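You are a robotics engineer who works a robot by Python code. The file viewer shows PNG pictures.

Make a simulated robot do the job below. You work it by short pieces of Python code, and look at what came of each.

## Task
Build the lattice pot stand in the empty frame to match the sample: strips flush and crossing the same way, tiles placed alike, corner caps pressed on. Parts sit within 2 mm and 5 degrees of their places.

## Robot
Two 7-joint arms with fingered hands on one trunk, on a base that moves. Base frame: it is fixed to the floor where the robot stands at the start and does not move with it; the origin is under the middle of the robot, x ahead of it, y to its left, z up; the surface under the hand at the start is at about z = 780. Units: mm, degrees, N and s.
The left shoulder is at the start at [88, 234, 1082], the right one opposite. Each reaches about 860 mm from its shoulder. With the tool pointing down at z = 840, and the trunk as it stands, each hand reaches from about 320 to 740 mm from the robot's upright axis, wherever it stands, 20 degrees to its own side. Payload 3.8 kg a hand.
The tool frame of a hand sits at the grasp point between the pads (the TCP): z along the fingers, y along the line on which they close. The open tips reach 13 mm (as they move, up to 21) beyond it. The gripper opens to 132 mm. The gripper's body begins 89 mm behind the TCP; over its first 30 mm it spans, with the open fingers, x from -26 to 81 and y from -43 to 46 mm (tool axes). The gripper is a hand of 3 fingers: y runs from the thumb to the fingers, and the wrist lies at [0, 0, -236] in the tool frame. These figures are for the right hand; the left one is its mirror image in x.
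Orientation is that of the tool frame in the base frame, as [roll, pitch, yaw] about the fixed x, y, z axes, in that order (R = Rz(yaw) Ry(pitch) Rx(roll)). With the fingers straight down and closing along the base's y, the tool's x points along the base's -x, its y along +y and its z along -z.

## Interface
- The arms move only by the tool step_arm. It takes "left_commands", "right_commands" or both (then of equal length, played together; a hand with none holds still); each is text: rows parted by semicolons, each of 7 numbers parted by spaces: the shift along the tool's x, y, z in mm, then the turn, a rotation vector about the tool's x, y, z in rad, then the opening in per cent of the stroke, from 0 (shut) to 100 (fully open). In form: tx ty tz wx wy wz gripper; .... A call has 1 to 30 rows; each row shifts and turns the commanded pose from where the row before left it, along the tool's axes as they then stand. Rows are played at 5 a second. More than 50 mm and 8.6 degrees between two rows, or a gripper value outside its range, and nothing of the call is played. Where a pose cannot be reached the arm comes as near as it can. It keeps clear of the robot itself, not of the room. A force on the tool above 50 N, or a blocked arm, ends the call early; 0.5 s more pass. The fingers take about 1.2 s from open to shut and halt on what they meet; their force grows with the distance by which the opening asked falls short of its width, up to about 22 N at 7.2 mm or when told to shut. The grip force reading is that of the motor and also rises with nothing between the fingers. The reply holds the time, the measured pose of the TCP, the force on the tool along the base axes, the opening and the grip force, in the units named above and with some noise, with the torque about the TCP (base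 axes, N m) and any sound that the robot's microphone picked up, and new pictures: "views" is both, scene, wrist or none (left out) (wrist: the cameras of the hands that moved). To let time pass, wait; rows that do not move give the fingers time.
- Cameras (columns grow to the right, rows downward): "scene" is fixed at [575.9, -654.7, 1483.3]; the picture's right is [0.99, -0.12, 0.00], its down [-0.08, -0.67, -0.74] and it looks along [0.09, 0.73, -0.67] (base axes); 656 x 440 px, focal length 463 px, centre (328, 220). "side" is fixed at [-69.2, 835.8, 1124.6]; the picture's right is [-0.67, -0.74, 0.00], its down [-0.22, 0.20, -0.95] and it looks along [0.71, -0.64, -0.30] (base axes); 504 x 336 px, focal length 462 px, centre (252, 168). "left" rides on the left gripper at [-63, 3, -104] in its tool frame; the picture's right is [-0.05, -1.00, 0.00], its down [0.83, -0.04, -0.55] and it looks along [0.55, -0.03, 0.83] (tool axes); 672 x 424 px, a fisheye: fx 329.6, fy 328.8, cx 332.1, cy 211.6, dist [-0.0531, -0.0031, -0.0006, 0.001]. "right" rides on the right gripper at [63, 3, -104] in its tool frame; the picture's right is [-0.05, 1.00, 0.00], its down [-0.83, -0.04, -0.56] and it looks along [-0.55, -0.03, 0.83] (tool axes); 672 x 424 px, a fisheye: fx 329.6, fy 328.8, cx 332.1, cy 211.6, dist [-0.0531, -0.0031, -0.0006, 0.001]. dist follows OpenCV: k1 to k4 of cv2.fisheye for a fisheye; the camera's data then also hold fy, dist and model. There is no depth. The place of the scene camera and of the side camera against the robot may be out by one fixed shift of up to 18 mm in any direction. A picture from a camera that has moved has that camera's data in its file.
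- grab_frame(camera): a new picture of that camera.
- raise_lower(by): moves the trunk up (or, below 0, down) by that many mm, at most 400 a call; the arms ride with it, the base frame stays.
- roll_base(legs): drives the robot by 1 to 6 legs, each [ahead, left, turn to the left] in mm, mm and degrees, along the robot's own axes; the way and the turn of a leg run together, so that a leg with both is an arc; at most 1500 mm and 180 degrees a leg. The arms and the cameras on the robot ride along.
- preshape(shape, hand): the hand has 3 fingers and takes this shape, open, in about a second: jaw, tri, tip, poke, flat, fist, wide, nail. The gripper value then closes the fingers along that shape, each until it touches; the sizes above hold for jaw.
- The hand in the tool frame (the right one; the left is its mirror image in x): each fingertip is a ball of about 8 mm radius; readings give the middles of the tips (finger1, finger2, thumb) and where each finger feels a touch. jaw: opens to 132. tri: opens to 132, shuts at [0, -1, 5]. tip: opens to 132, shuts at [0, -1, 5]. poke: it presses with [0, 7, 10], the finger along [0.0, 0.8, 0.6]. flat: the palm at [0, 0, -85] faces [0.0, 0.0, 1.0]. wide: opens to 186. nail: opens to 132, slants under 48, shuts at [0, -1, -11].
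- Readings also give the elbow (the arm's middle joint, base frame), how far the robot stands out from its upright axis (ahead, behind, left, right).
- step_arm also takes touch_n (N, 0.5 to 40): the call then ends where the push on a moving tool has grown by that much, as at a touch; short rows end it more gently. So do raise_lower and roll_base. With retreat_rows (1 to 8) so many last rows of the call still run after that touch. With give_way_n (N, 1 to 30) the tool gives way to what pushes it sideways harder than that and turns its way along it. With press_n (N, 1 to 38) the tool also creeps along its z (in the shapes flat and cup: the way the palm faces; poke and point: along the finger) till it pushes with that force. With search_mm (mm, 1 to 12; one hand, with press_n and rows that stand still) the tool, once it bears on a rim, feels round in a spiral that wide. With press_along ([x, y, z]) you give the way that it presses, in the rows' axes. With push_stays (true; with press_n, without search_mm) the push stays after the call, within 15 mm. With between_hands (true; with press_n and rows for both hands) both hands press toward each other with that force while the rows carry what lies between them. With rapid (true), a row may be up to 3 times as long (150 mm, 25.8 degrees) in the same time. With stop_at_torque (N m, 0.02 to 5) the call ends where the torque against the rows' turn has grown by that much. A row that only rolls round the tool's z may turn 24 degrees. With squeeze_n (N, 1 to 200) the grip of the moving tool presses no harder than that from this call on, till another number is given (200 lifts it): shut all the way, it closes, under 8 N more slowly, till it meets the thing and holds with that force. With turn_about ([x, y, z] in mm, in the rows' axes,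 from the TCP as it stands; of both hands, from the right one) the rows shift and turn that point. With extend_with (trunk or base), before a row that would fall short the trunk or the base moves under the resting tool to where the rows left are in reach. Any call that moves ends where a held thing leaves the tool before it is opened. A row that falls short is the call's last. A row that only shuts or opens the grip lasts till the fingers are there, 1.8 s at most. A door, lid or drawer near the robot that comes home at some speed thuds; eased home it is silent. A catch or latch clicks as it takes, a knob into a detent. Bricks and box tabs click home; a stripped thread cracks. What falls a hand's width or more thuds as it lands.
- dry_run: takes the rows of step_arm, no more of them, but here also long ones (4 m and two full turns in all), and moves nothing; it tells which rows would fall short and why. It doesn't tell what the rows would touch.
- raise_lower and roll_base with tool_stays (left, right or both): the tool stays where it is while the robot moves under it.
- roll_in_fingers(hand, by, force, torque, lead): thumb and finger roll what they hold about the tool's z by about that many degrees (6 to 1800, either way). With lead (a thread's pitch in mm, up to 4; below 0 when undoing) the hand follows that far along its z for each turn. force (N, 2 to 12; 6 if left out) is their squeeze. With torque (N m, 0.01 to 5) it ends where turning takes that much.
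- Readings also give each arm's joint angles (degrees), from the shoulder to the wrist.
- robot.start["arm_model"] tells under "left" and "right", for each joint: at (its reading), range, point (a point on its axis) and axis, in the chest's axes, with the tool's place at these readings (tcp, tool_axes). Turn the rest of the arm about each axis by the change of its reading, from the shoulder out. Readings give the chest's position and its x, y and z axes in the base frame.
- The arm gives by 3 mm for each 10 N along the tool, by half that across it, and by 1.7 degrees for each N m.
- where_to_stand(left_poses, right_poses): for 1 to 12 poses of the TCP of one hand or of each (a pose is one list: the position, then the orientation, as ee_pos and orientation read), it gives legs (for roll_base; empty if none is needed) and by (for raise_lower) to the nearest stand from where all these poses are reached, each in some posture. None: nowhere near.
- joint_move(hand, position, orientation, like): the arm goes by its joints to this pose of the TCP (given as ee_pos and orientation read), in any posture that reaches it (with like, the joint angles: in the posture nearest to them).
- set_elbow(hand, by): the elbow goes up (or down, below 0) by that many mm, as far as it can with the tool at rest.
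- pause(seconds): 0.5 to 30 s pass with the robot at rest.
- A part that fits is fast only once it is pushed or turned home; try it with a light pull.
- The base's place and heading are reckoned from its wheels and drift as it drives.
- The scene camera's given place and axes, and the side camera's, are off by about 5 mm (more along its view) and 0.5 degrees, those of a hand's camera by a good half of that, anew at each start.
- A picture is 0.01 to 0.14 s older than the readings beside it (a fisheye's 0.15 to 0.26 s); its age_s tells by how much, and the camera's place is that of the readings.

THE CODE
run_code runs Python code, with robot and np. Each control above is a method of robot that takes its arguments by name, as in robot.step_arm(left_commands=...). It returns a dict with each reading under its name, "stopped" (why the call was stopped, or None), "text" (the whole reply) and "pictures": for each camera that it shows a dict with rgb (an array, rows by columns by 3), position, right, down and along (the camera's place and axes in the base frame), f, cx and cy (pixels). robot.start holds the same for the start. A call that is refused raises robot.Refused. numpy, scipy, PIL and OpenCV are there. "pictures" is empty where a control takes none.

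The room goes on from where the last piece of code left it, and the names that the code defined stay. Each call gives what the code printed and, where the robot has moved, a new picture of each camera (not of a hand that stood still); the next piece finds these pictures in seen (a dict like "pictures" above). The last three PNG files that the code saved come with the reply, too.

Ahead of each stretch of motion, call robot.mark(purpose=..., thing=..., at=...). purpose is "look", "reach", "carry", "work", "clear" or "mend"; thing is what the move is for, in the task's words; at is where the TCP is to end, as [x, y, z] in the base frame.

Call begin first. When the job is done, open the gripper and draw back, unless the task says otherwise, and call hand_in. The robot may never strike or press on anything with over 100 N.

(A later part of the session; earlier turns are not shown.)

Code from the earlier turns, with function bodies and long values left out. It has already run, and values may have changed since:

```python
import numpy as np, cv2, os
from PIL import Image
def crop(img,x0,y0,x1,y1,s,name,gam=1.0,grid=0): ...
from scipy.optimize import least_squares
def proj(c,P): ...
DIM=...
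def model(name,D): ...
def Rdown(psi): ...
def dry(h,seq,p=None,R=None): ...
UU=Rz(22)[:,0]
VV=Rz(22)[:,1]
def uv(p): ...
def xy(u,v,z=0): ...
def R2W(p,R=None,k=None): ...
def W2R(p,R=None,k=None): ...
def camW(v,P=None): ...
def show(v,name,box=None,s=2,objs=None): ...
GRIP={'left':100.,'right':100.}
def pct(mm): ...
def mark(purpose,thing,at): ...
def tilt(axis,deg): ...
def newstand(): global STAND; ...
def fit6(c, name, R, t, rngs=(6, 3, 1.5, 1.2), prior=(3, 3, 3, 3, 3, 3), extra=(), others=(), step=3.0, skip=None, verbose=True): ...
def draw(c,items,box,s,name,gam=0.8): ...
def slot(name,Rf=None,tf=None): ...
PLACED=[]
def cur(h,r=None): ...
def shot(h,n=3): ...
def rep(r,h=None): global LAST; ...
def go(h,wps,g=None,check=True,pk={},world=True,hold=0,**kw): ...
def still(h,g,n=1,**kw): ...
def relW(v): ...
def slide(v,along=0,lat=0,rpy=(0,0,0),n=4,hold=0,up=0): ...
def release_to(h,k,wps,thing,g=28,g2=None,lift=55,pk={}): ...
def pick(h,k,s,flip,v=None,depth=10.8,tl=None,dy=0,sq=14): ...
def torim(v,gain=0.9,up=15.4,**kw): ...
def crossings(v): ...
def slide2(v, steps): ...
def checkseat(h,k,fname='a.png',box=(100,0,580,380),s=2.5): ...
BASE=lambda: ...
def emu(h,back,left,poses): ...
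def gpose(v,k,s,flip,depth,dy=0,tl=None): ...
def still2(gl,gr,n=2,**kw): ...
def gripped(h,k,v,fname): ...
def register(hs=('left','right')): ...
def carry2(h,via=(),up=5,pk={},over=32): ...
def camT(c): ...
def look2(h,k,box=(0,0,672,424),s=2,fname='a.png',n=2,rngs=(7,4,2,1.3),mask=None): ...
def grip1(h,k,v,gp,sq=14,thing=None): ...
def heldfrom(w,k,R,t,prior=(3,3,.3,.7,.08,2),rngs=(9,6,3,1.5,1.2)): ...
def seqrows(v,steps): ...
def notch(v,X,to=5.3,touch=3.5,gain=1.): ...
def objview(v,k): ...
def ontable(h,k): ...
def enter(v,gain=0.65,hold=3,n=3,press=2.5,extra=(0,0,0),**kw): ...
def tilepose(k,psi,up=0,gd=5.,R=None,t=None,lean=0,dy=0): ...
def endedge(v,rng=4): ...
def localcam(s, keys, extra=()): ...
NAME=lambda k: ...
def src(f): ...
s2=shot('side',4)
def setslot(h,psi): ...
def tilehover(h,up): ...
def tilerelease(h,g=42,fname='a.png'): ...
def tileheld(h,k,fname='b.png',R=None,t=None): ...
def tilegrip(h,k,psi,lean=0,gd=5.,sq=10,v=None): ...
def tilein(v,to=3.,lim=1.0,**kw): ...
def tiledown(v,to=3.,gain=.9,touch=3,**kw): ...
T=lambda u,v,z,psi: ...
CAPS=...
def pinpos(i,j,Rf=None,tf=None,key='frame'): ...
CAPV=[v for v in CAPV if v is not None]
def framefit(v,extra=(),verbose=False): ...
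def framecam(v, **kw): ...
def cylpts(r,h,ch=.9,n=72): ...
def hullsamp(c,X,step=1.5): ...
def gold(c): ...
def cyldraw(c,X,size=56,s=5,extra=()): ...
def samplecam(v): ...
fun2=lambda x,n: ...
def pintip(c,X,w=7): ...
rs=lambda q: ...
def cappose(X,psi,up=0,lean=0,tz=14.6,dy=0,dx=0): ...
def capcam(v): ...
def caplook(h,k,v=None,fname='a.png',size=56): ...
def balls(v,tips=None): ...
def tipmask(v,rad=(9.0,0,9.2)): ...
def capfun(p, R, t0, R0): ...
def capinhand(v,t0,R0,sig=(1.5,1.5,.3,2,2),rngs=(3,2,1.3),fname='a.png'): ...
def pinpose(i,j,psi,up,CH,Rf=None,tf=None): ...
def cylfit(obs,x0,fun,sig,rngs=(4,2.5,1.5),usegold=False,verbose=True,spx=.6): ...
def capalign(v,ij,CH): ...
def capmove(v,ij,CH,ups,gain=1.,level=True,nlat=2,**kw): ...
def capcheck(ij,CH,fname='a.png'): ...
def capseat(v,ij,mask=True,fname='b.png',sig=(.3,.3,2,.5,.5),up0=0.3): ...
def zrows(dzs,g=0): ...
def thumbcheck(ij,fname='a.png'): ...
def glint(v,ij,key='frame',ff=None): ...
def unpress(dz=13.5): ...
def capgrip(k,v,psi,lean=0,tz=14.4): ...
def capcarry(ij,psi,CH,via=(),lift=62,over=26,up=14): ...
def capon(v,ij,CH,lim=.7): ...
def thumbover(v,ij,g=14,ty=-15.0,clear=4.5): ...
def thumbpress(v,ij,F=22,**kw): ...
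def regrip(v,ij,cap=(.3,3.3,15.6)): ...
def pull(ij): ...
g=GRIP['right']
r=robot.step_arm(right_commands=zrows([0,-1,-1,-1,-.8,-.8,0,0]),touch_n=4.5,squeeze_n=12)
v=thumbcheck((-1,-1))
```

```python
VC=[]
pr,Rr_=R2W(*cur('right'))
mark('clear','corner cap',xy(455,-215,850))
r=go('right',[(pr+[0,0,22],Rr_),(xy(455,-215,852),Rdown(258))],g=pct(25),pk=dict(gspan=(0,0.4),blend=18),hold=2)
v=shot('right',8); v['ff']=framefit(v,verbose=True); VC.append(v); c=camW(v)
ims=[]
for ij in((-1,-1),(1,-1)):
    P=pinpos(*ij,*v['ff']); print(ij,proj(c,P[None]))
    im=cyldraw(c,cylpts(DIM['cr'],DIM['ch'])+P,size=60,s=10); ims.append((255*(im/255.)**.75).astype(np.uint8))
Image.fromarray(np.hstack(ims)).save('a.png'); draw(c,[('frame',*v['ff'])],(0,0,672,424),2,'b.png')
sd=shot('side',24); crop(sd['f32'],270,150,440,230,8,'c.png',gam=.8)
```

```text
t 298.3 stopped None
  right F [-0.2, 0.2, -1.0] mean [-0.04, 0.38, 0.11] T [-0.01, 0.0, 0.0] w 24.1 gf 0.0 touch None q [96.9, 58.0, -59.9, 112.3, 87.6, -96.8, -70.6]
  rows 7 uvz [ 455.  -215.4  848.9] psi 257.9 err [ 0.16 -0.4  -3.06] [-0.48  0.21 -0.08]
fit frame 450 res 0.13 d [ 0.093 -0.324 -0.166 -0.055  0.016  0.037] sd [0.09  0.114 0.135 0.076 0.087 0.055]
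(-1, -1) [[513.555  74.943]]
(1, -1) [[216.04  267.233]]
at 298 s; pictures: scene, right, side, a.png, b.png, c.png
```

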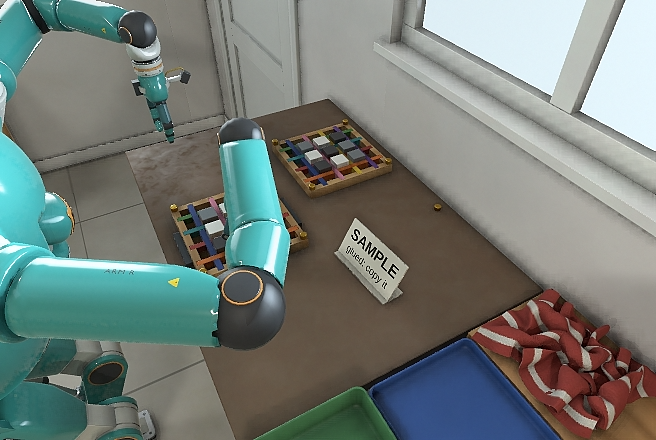

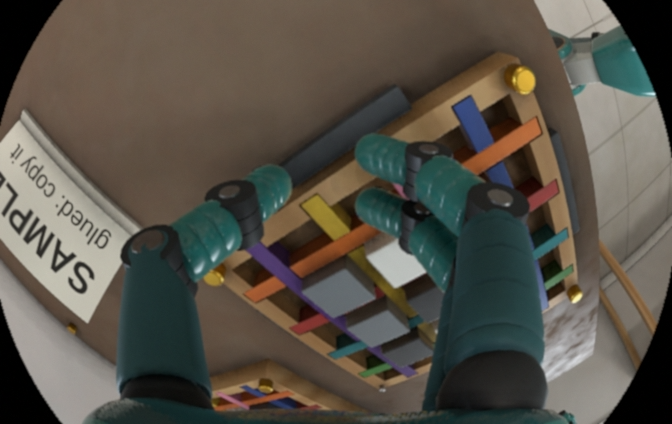

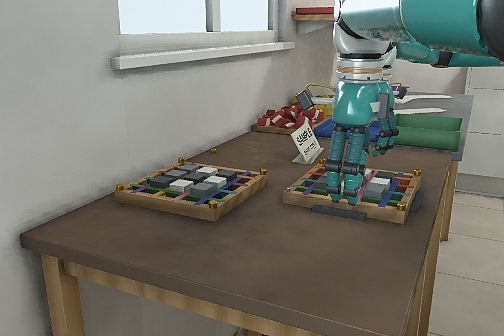

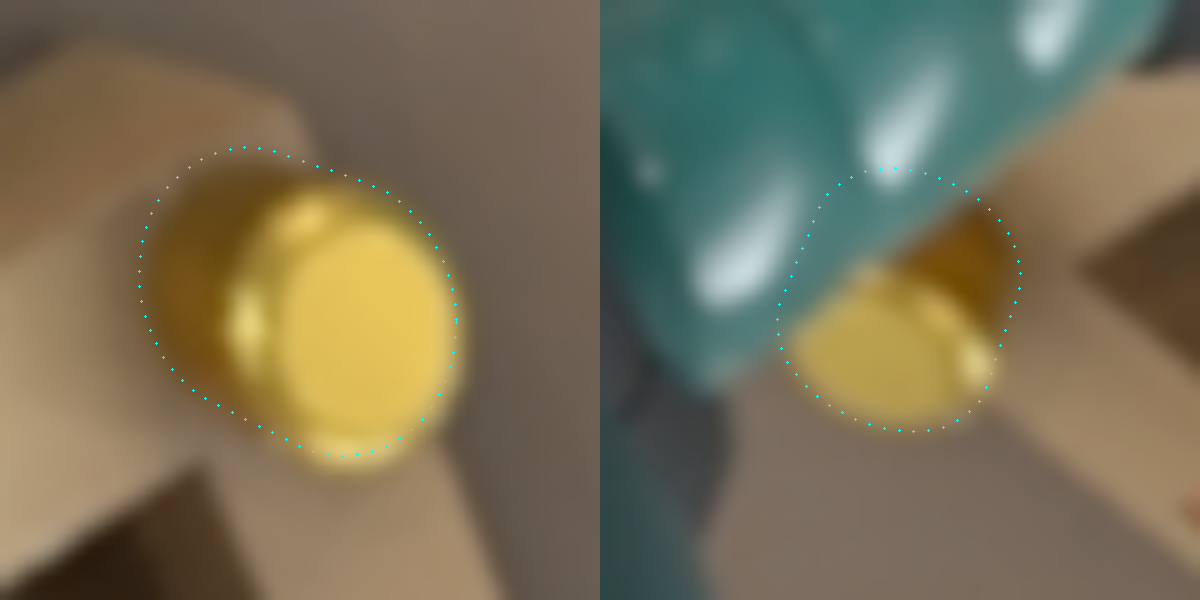

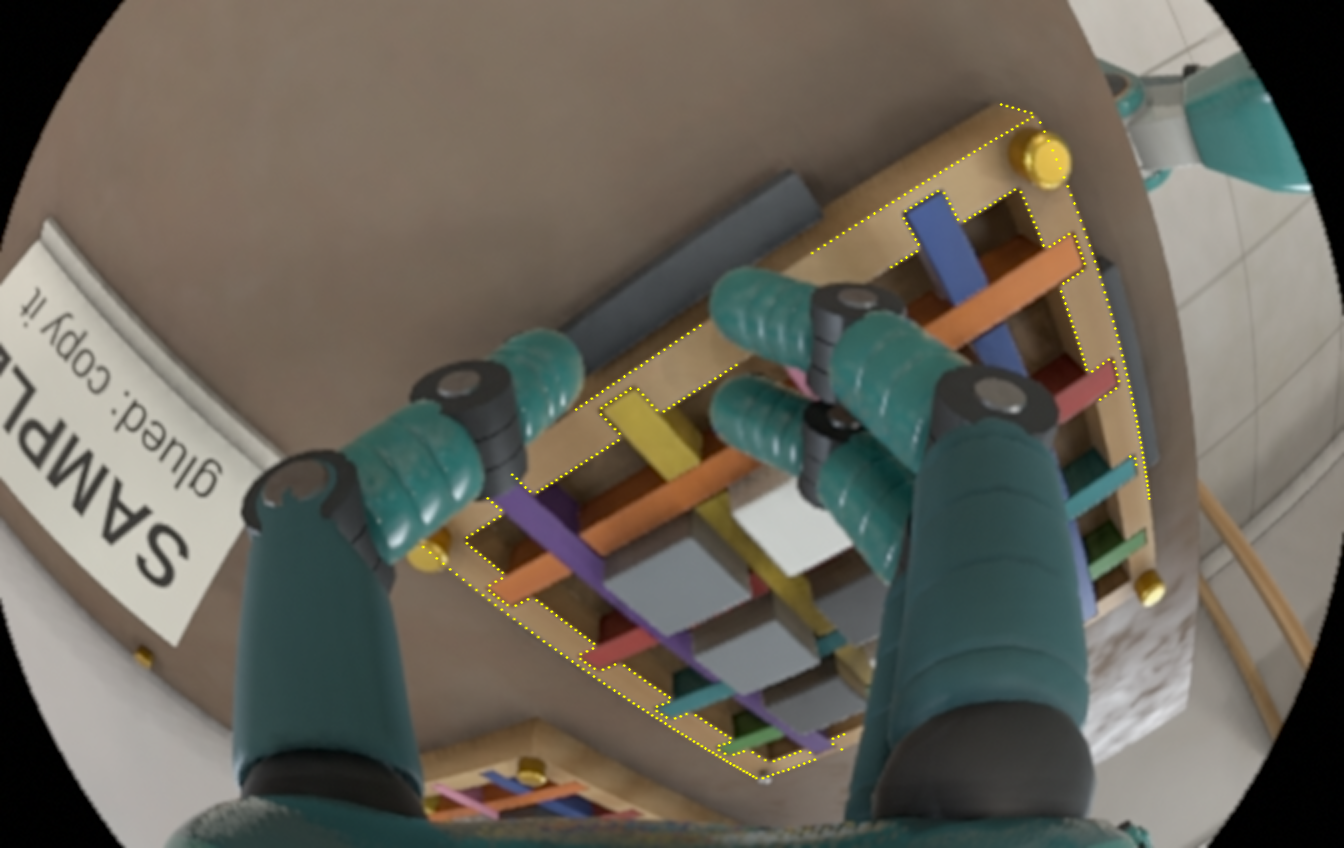

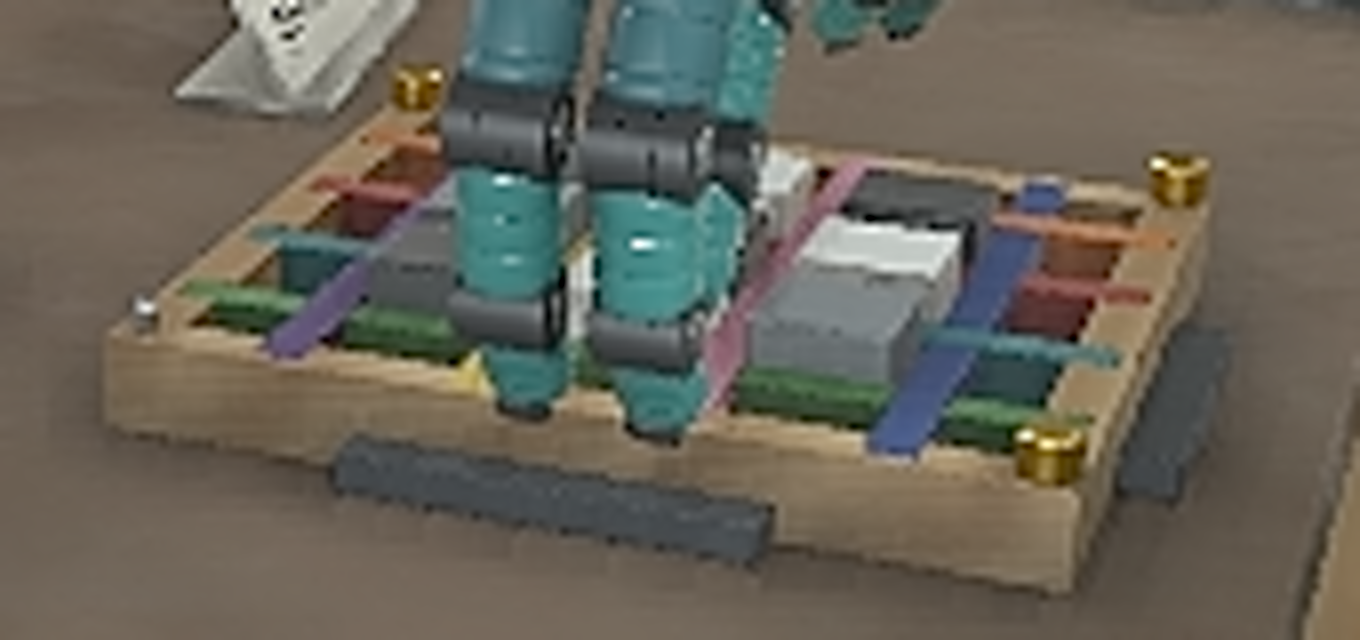

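```python
def localframe(v,ij,rad=75):
    c=camW(v); Rf,tf=v['ff']; P=pinpos(*ij,Rf,tf); Pl=Rf.T@(P-tf)
    m=np.zeros((424,672),np.uint8); cv2.fillConvexPoly(m,cv2.convexHull(np.round(proj(c,cylpts(DIM['cr'],DIM['ch']+2)+P)).astype(np.int32)),1)
    c=dict(c); c['mask']=c['mask']|(cv2.dilate(m,np.ones((7,7),np.uint8))>0)
    oth=[(*slot(o,Rf,tf),model(o,DIM)[1]) for o in PLACED]
    return fit6(c,'frame',Rf,tf,rngs=(2,1.3,1.2),prior=(.7,.7,.4,.03,.03,.05),others=oth,step=1.5,skip=lambda X:np.linalg.norm((X-Pl)[:,:2],axis=1)>rad)
ims=[]
for ij in((-1,-1),(1,-1),(-1,1)):
    u=dict(v); u['ff']=localframe(v,ij)
    for ug in(False,True):
        c=dict(camW(v)); c['cmask']=cv2.dilate(((v['f32'][...,1]>1.18*v['f32'][...,0])).astype(np.uint8),np.ones((5,5),np.uint8))>0; P=pinpos(*ij,*u['ff'])
        f=lambda x,n=0:cylpts(DIM['cr']+x[3],DIM['ch'])+P+x[:3]
        x=cylfit([c],[0,0,.7,0],f,(.15,.15,3,.3),rngs=(3,2,1.3),usegold=ug)
    ims.append((255*(cyldraw(c,f(x),size=44,s=10)/255.)**.75).astype(np.uint8))
Image.fromarray(np.hstack(ims)).save('a.png')
cs=localcam(sd,['frame']); ims=[]
for ij in((-1,-1),(1,-1),(-1,1)):
    P=pinpos(*ij); f=lambda x,n=0:cylpts(DIM['cr']+x[2],DIM['ch'])+P+[0,0,x[0]]+np.array(cs['right'])*x[1]
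    x=cylfit([cs],[.5,0,0],f,(3,2,.5),rngs=(2,1.5,1.2),usegold=True); ims.append(cyldraw(cs,f([0,x[1],0]),size=22,s=20))
Image.fromarray(np.hstack(ims)).save('b.png')
```

```text
fit frame 224 res 0.13 d [ 0.043 -0.014  0.054  0.001  0.001 -0.006] sd [0.152 0.175 0.316 0.03  0.03  0.047]
cyl n 58 res 0.20 x [ 0.15  0.33  0.63 -0.08] sd [0.14 0.08 0.26 0.05]
cyl n 60 res 0.46 x [ 0.06  0.16  0.84 -0.27] sd [0.14 0.09 0.28 0.06]
fit frame 159 res 0.10 d [-0.083  0.012  0.081 -0.    -0.002  0.   ] sd [0.319 0.205 0.329 0.03  0.03  0.048]
cyl n 29 res 0.21 x [ 0.02 -0.02 -0.23 -0.21] sd [0.14 0.14 0.22 0.13]
cyl n 27 res 0.23 x [ 0.12 -0.11  0.56 -0.3 ] sd [0.14 0.14 0.22 0.14]
fit frame 10 res 0.03 d [-0.031 -0.     0.005  0.     0.     0.   ] sd [0.371 0.7   0.389 0.03  0.03  0.05 ]
cyl n 33 res 0.22 x [ 0.03  0.02 -0.16  0.01] sd [0.13 0.14 0.2  0.14]
cyl n 32 res 0.59 x [-0.01 -0.01  1.11 -0.05] sd [0.13 0.14 0.27 0.16]
local [-0.007 -0.036 -0.03 ] 333 0.15313359416728514
cyl n 16 res 0.25 x [ 0.78  0.12 -0.2 ] sd [0.55 0.56 0.36]
cyl n 14 res 0.25 x [ 0.29  0.08 -0.07] sd [0.59 0.63 0.39]
cyl n 20 res 0.23 x [-0.54 -0.04 -0.25] sd [0.43 0.39 0.29]
at 298 s; pictures: a.png, b.png
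```

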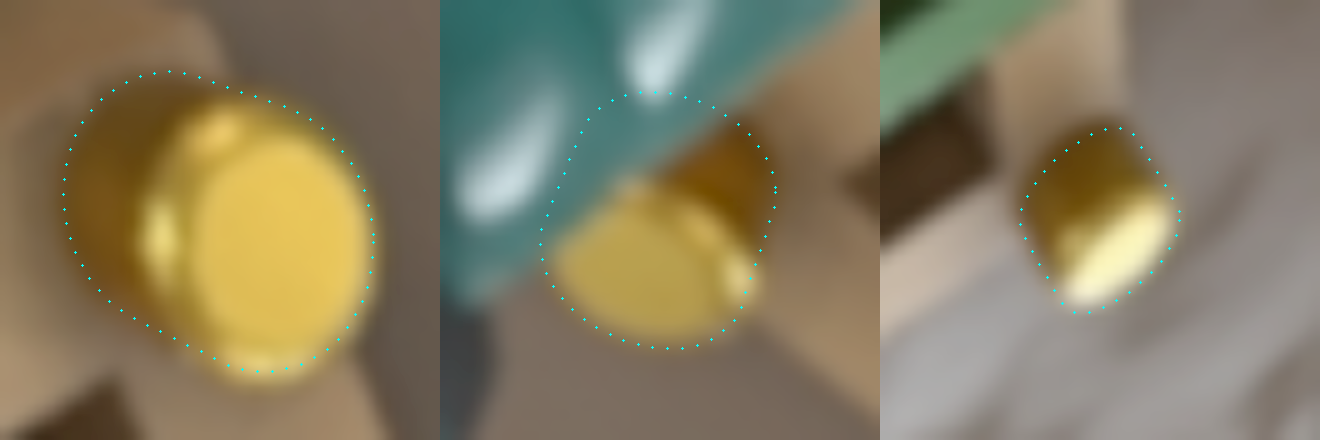

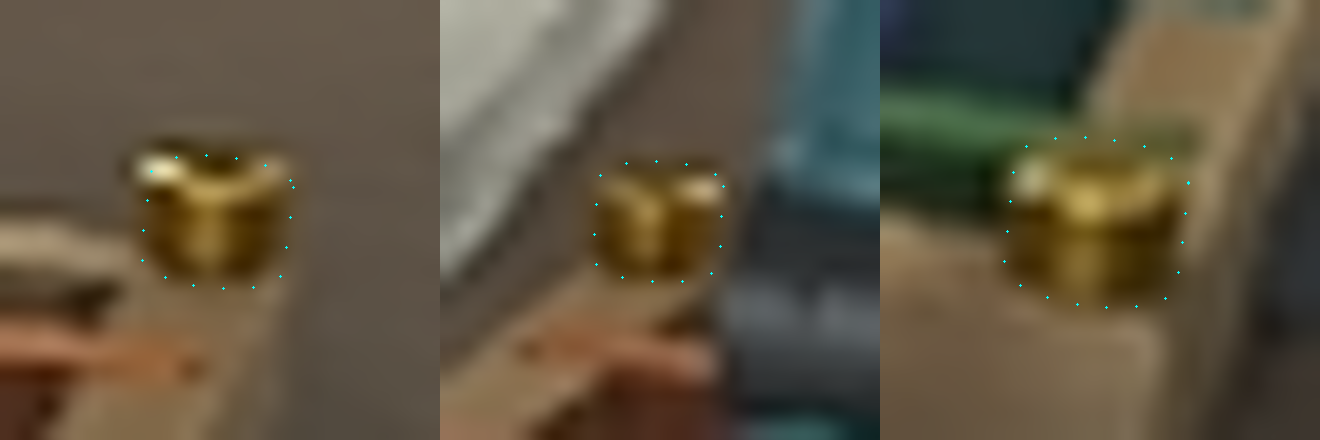

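```python
sc=shot('scene',12); cS=camW(sc); cD=camW(sd)
def hand_overlay(c,img,h,box,s,name):
    p,R=R2W(*cur(h)); sg=1 if h=='right' else -1
    im=cv2.resize(img[box[1]:box[3],box[0]:box[2]],None,fx=s,fy=s,interpolation=cv2.INTER_CUBIC); im=np.ascontiguousarray(np.clip(im,0,255).astype(np.uint8))
    for z in range(0,-281,-40):
        for x in(-60,-50,-40,-30,0,30,40):
            q=(proj(c,(p+R@np.array([sg*x,0,z]))[None])[0]-box[:2]+.5)*s; cv2.circle(im,tuple(np.round(q).astype(int)),2,(255,0,0) if x in(0,-50) else (255,255,0),-1)
    Image.fromarray(im).save(name)
hand_overlay(cD,sd['f32'],'left',(300,0,420,215),5,'a.png')
hand_overlay(cS,sc['f32'],'left',(110,0,210,150),7,'b.png')
# cap4 and the wall from the hand pictures near it
ims=[]
for n in(0,1):
    v_=CAPV[n]; c=camW(v_); f=lambda x,n=0:cylpts(DIM['cr'],DIM['ch'])+np.r_[x,DIM['z0']]
    x=cylfit([c],CAPS['cap4'][:2],f,(8,8),usegold=True,rngs=(10,6,3,2)); print('cap4',uv(np.r_[x,0]))
    im=v_['rgb'].copy()
    for u_,col in((903,(255,0,0)),(913,(255,255,0)),(923,(0,255,255))):
        for q in proj(c,np.array([xy(u_,w_,DIM['z0']) for w_ in range(-520,-60,12)])):
            if 0<q[0]<672 and 0<q[1]<424: cv2.circle(im,tuple(np.round(q).astype(int)),0,col,-1)
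    ims.append(cv2.resize(im[230:380,330:672],None,fx=4,fy=4,interpolation=cv2.INTER_CUBIC))
Image.fromarray(np.vstack(ims)).save('c.png')
```

```text
cyl n 29 res 0.36 x [905.1  116.69] sd [0.2  0.32]
cap4 [ 882.91  -230.866]
cyl n 37 res 0.64 x [903.89 113.29] sd [0.21 0.33]
cap4 [ 880.508 -233.56 ]
at 298 s; pictures: a.png, b.png, c.png
```

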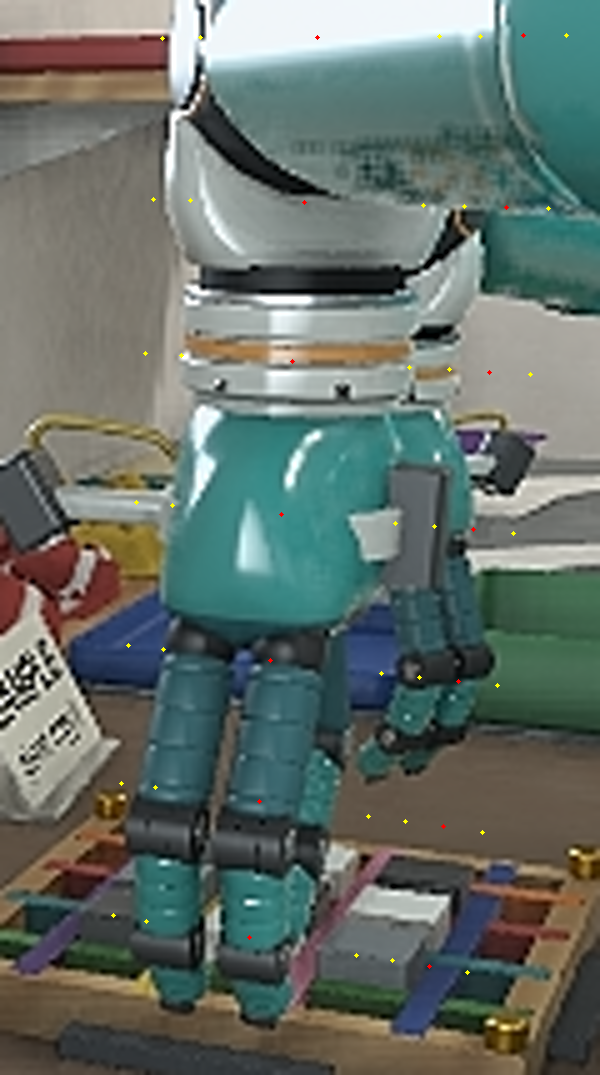

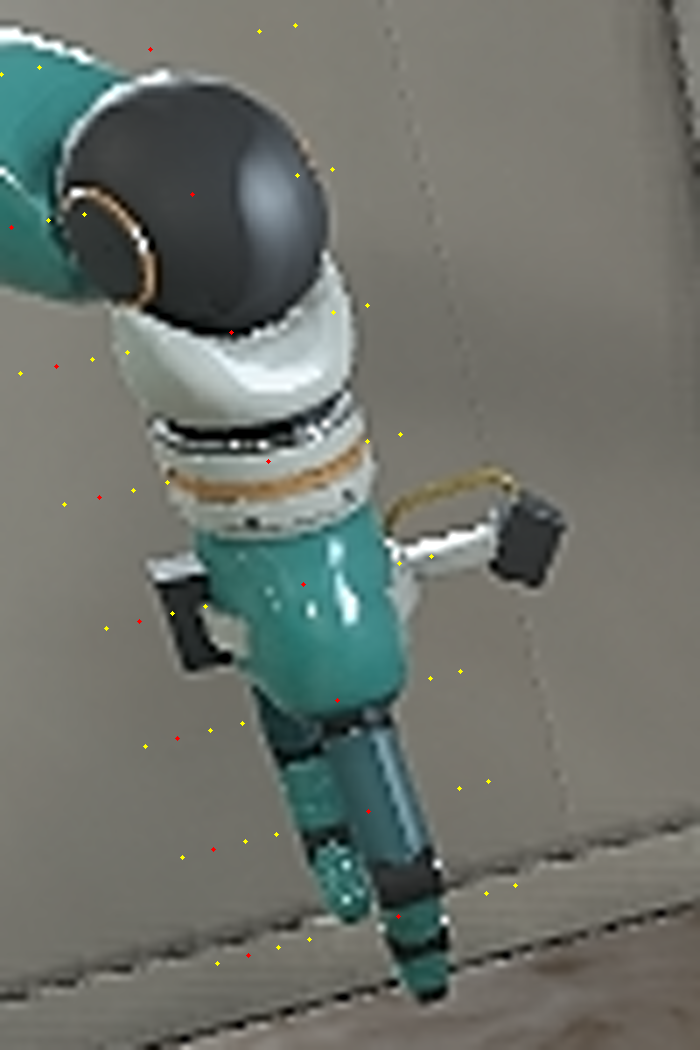

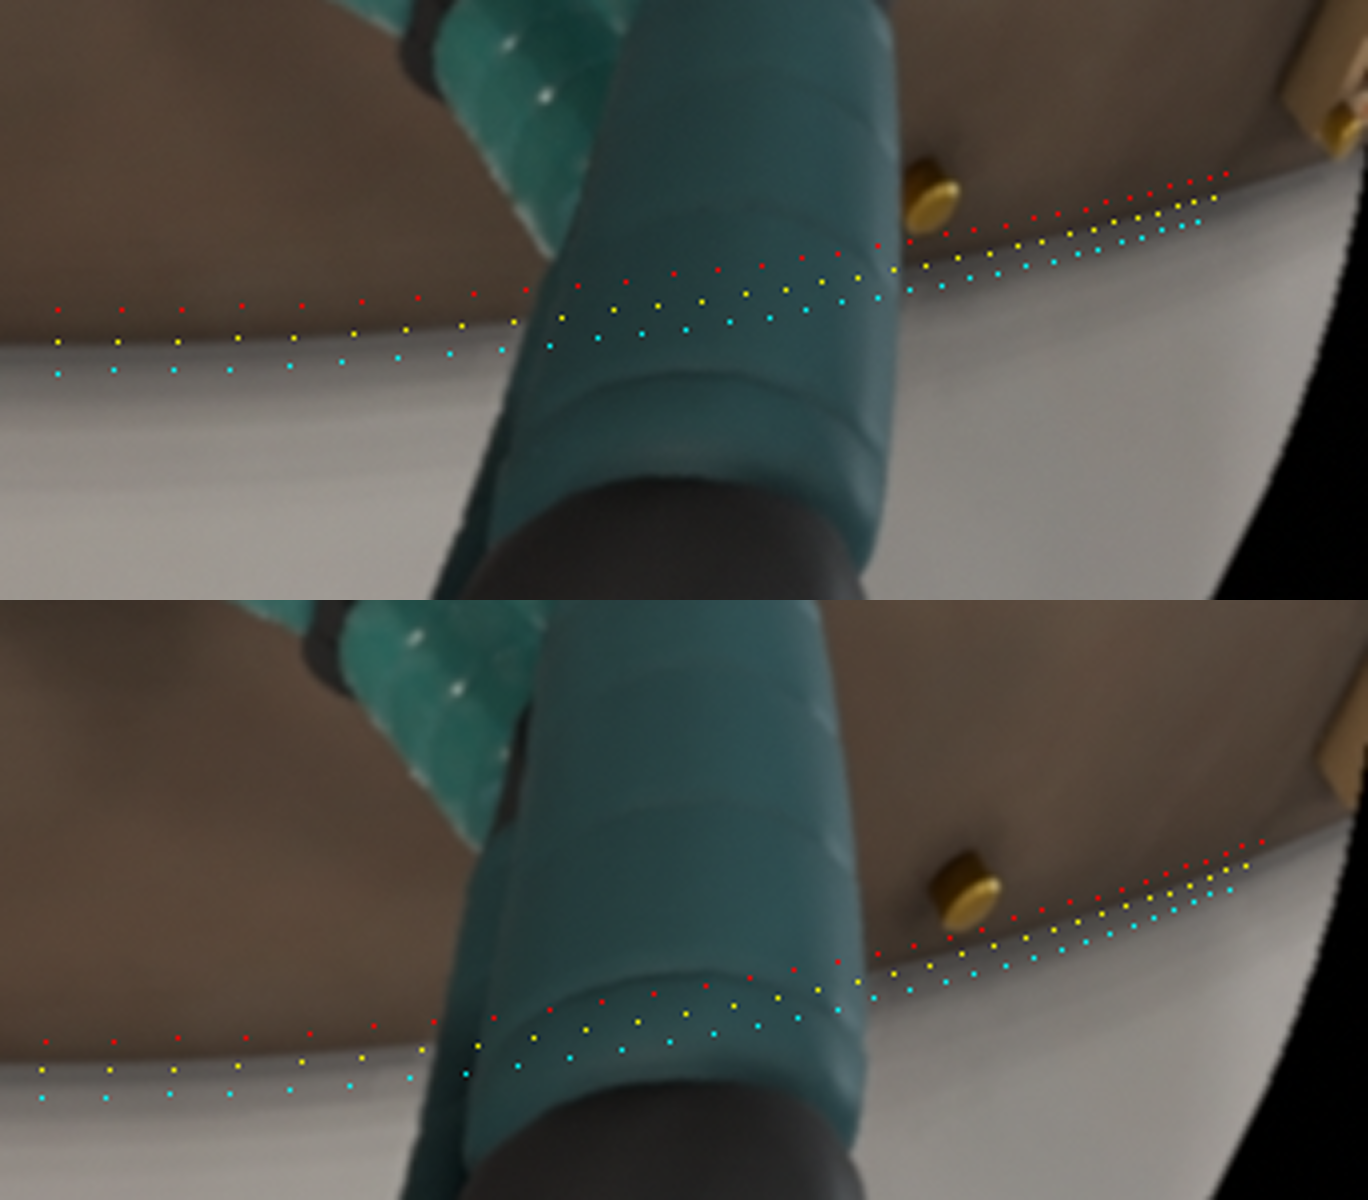

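```python
crop(sd['f32'],95,20,175,90,12,'a.png',grid=10)
crop(sc['f32'],360,10,440,80,12,'b.png',grid=10)
crop(sd['f32'],0,190,110,336,7,'c.png',gam=.7,grid=10)
```

```text
at 298 s; pictures: a.png, b.png, c.png
```

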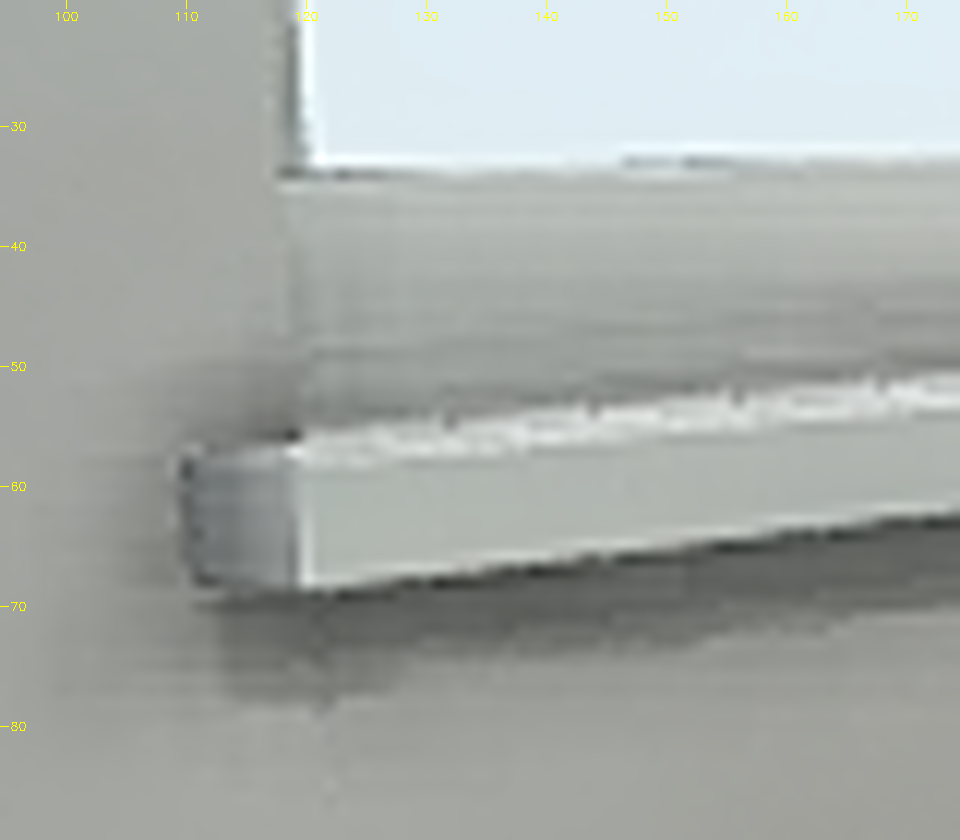

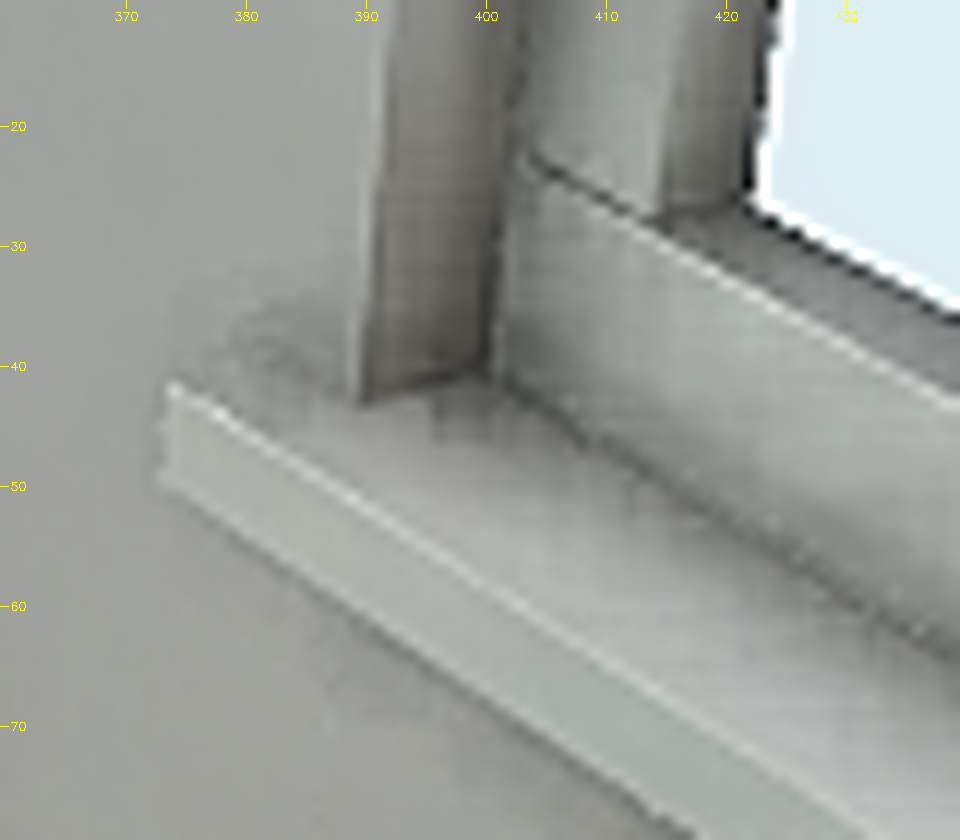

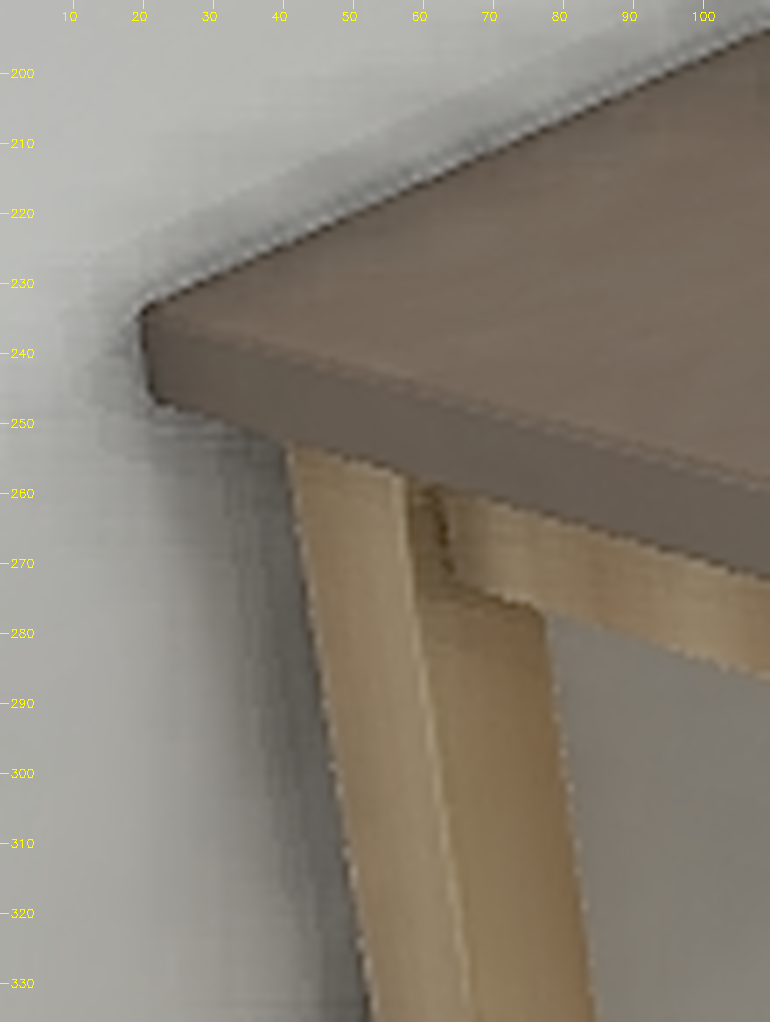

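```python
def ray_(c,u):
    d=np.array(c['right'])*(u[0]-c['cx'])/c['f']+np.array(c['down'])*(u[1]-c['cy'])/c['f']+np.array(c['along']); return np.array(c['position']),d/np.linalg.norm(d)
def tri_(obs):
    s=least_squares(lambda X:np.concatenate([proj(c,X[None])[0]-u for c,u in obs]),xy(900,80,1040)); return s.x,s.fun
for nm,a,b in(('sill top front',(119.2,57.7),(373.5,41.6)),('sill bottom front',(119.5,68.6),(372.7,49.3)),('window corner',(119.0,55.8),(389.3,43.0))):
    X,e=tri_([(cD,np.array(a)),(cS,np.array(b))]); print(nm,uv(X).round(1),X[2].round(1),e.round(1))
    if nm=='sill bottom front': Xb=X
s=least_squares(lambda q:proj(cD,(Xb+UU*q[0])[None])[0]-[110.2,68.0],[20]); print('sill juts',s.x,s.fun)
```

```text
sill top front [896.5  89.4] 1050.7 [ 0.2  0.4  0.1 -0.5]
sill bottom front [896.8  91.3] 1030.5 [ 0.  0.  0. -0.]
window corner [922.   61.1] 1052.2 [ 0.1  0.3  0.1 -0.3]
sill juts [23.961] [-0.007  0.146]
at 298 s; pictures: none, as the robot has not moved
```

```python
CAPS['cap4']=xy(881.5,-232.5,DIM['z0'])
def cap4pose(X,lean=8,roll=4,back=0,tz=0):
    Rg=Rdown(202); Rg=tilt(Rg[:,1],-lean)@Rg; Rg=tilt(Rg[:,0],-roll)@Rg
    p=X+np.array([0,0,10.])-Rg@np.array([.3,2.8,4.6])
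    low=min((p+Rg@np.array(q))[2] for q in([12,15,14.6],[-12,15,14.6],[0,-15,14.6]))
    p[2]+=X[2]+tz-low
    return p-Rg[:,2]*back,Rg
gp=cap4pose(CAPS['cap4']); print('TCP',uv(gp[0]),gp[0][2],'wrist',uv(gp[0]-236*gp[1][:,2]),[round((gp[0]+gp[1]@np.array(q))[2]-DIM['z0'],1) for q in([12,10,4.9],[-12,10,4.9],[0,-11,3.7])])
for D in(150,160,170,180):
    print(D,emu('right',-D,0,[cap4pose(CAPS['cap4'],10,4,60),cap4pose(CAPS['cap4'],10,4,22),gp]))
c=camW(s2)
for u in((440,135),(447,170),(460,200),(480,235),(503,262)):
    o,d=ray_(c,u); X=o+d*((-92-o@VV)/(d@VV)); print(u,uv(X).round(0),X[2].round(0))
crop(s2['rgb'],400,80,504,336,4,'a.png',grid=20)
```

```text
TCP [ 881.186 -235.614] 795.667646514093 wrist [ 848.421 -252.077] [np.float64(9.6), np.float64(13.0), np.float64(11.0)]
150 right hand would fall short: row 3 (row 3: the arm is stretched; short by 3.0 mm and 0.0 degrees; the last pose is in reach with the trunk moved by -50.0 mm; with extend_with the robot looks for a place from which the rows are in reach)
160 every row is in reach
170 every row is in reach
180 every row is in reach
(440, 135) [307. -92.] 917.0
(447, 170) [287. -92.] 852.0
(460, 200) [258. -92.] 796.0
(480, 235) [215. -92.] 733.0
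(503, 262) [170. -92.] 687.0
at 298 s; pictures: scene, side, a.png
```

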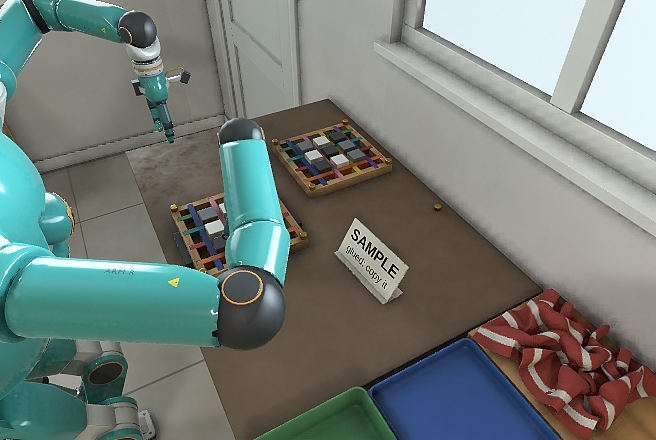

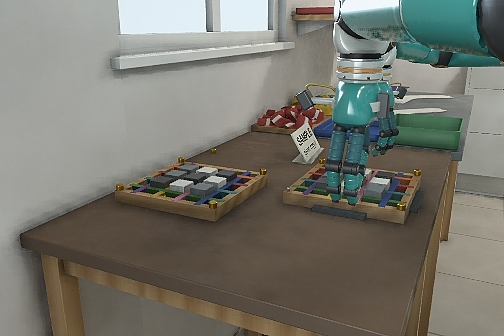

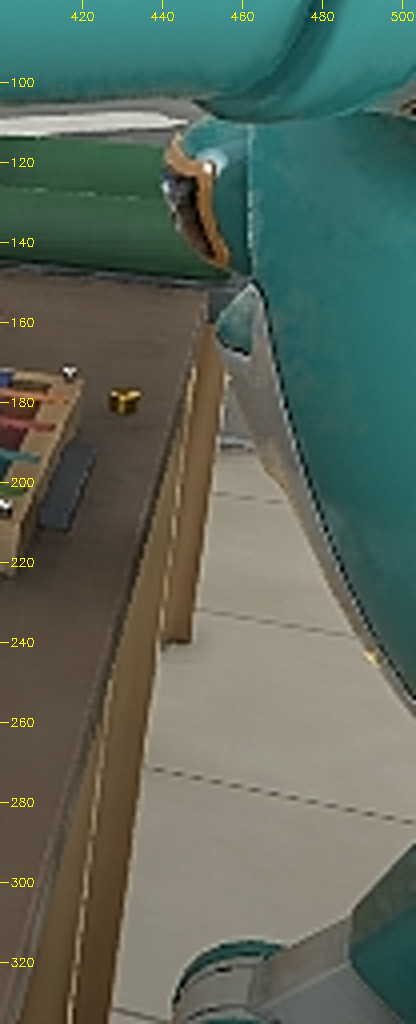

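```python
D=166; g0=cap4pose(CAPS['cap4'],10,4,60)
mark('reach','corner cap',gp[0])
r=go('right',[(xy(520,-214,885),tilt(VV,-4)@Rdown(236)),(xy(800-D,-222,902),g0[1])],hold=0)
if r is not None:
    r=robot.roll_base(legs=[[D,0,0]]); rep(r); print(BASE(),uv(BASE()[0]))
    newstand(); vs=register()
    show(vs[0],'a.png'); show(vs[1],'b.png')
```

```text
t 300.7 stopped None
  right F [-0.7, 0.0, -0.1] mean None T [0.0, 0.01, 0.02] w 24.2 gf 0.1 touch None q [105.0, 49.8, -57.6, 76.6, 80.1, -91.9, -41.7]
  rows 9 uvz [ 634.1 -222.9  903.9] psi 202.0 err [ 0.44 -0.77  1.94] [ 0.37 -0.18  0.08]
t 302.6 stopped None
  left F [-0.5, -0.3, 0.3] mean None T [0.0, 0.02, 0.01] w 42.1 gf 0.1 touch None q [90.0, 93.0, -53.5, 127.2, -79.9, 89.4, -32.4]
  right F [0.1, -0.1, 0.6] mean None T [-0.02, -0.02, 0.0] w 24.2 gf 0.0 touch None q [105.0, 49.7, -57.6, 76.3, 80.2, -92.0, -41.9]
(array([177.2, -22.9,   0. ]), 22.4) [155.718 -87.613]
stand [-1.122  2.611 -0.353] [0.32, 0.22] [array([-0.423, -0.443, -0.811,  0.031, -0.05 , -0.003]), array([-0.551, -1.154,  0.084,  0.02 ,  0.028, -0.059])]
at 303 s; pictures: scene, right, left, side, a.png, b.png
```

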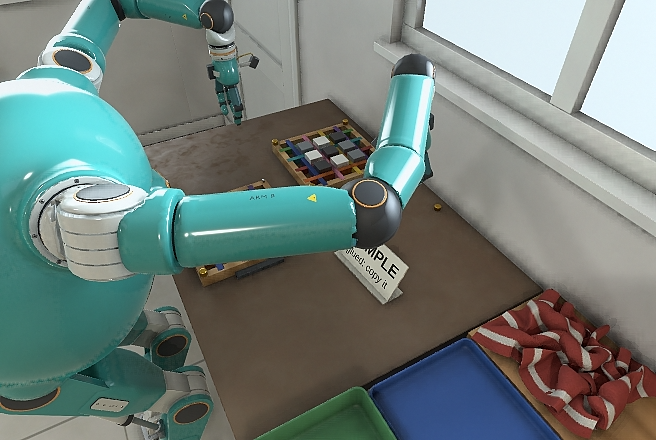

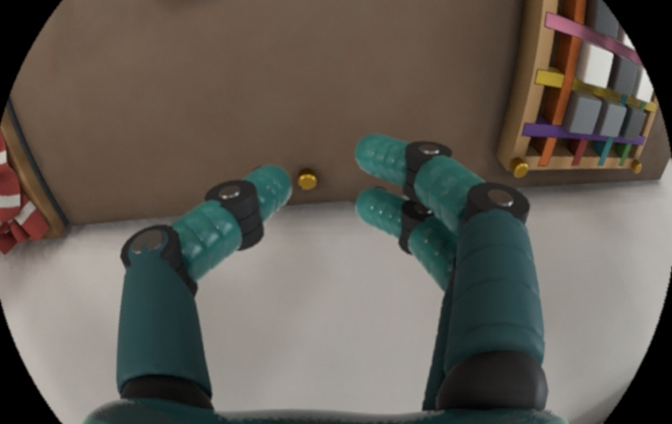

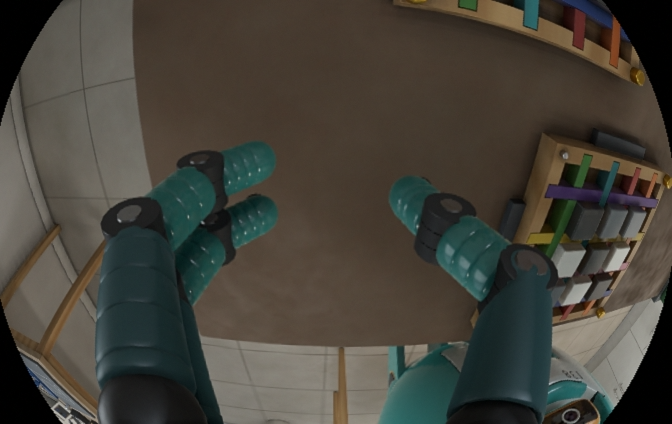

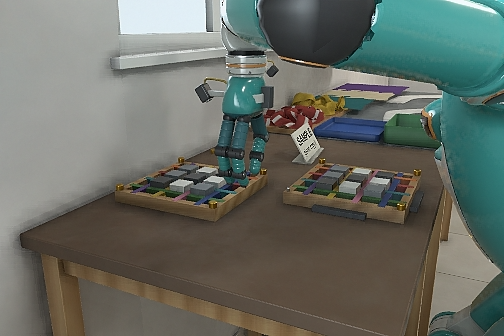

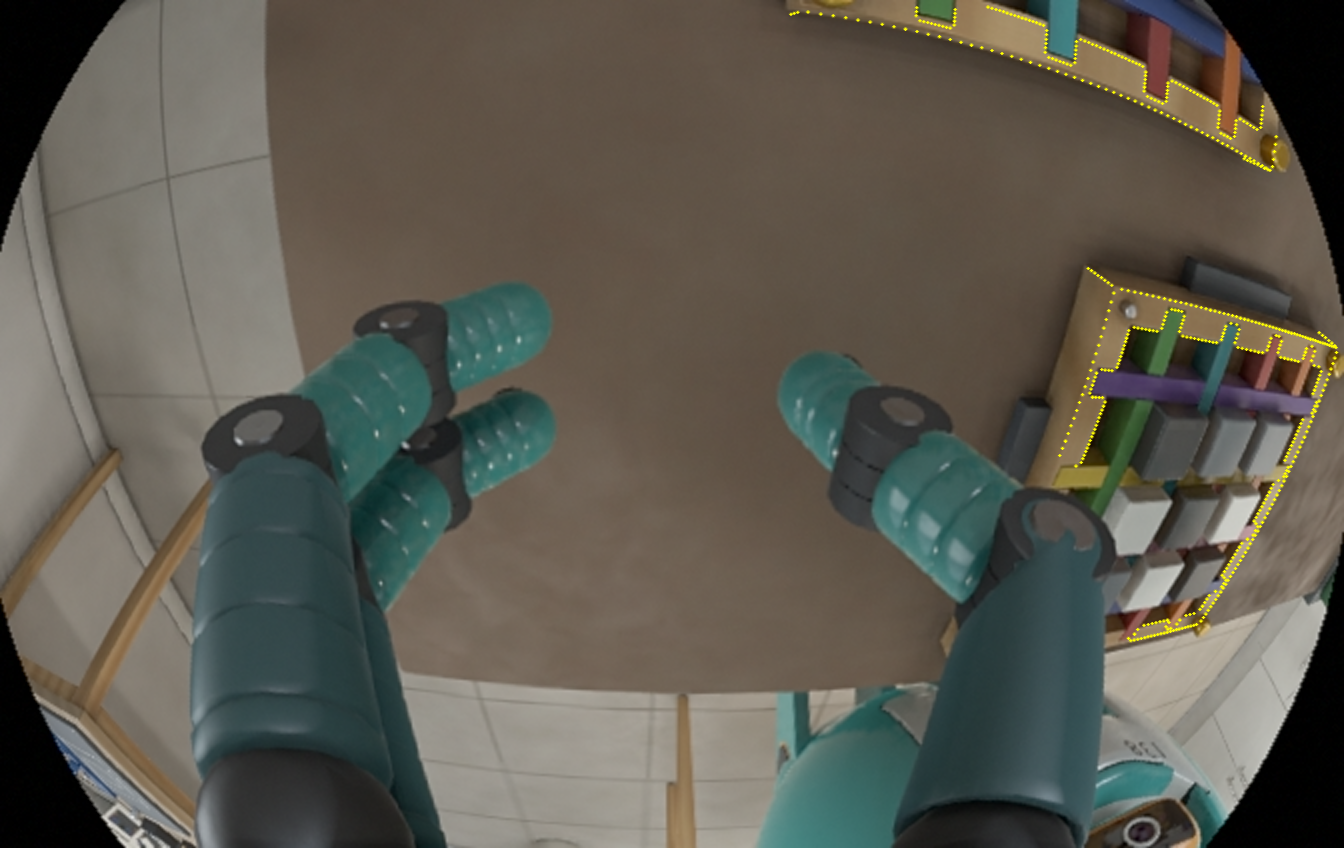

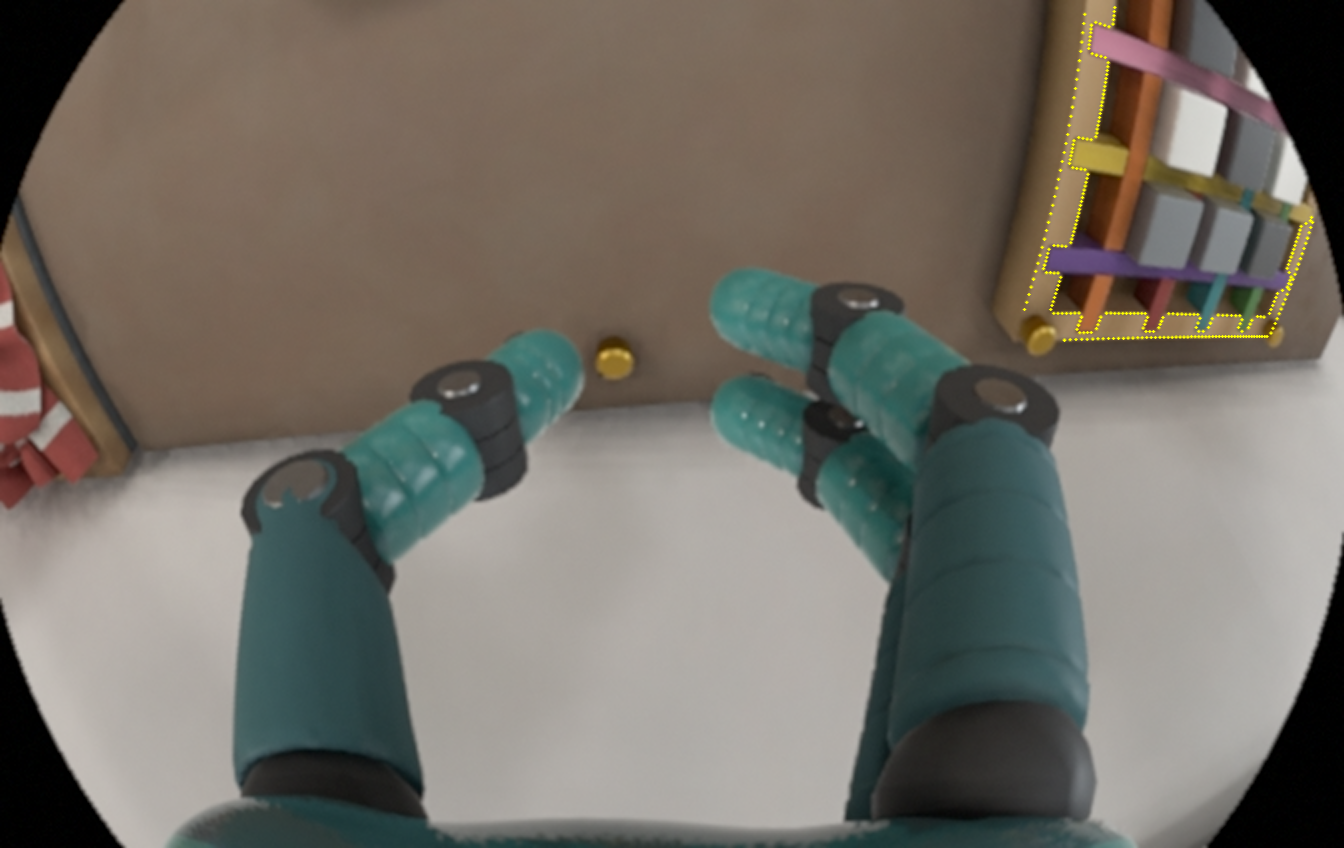

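```python
vr=caplook('right','cap4',fname=None); print(uv(CAPS['cap4']))
X=vr['cap']; w1_=cap4pose(X,10,4,55); w2_=cap4pose(X,10,4,20)
print(dry('right',[(*W2R(*cap4pose(X)),20)]).split('\n')[0])
r=go('right',[w1_,w2_],pk=dict(vmax=26,blend=20),hold=2)
if r is not None:
    vr=caplook('right','cap4',size=70); print(uv(CAPS['cap4']))
    sc=shot('scene',8); cS=camW(sc); crop(sc['f32'],380,70,500,230,6,'b.png',grid=10)
    sd=shot('side',8); crop(sd['f32'],200,20,320,180,6,'c.png',grid=10)
    p,R=R2W(*cur('right')); W=p-236*R[:,2]; print('wrist',uv(W),W[2])
```

```text
jit [-0.604 -1.206 -0.07   0.017  0.026 -0.059] [0.22]
cyl n 41 res 0.16 x [904.49 113.24] sd [0.15 0.12]
cap4 moved [ 0.1 -1.4]
cap in tool [-60.5 -19.6 133.2]
[ 881.046 -233.83 ]
every row is in reach
t 304.5 stopped None
  right F [0.4, 0.1, 0.6] mean [-0.41, -0.13, 0.02] T [0.0, -0.01, 0.01] w 24.2 gf 0.1 touch None q [104.1, 35.7, -59.7, 42.8, 75.5, -81.2, -62.7]
  rows 9 uvz [ 878.8 -239.9  816.8] psi 202.3 err [ 1.4  -1.59  0.67] [ 0.11 -0.18  0.26]
jit [ 0.252 -1.958 -0.779  0.032  0.017 -0.044] [0.24]
cyl n 72 res 0.23 x [905.12 112.76] sd [0.06 0.05]
cap4 moved [ 0.6 -0.5]
cap in tool [ 1.7  2.5 36.3]
[ 881.45  -234.511]
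wrist [ 837.135 -256.711] 1048.4750964877119
at 305 s; pictures: scene, right, side, a.png, b.png, c.png
```

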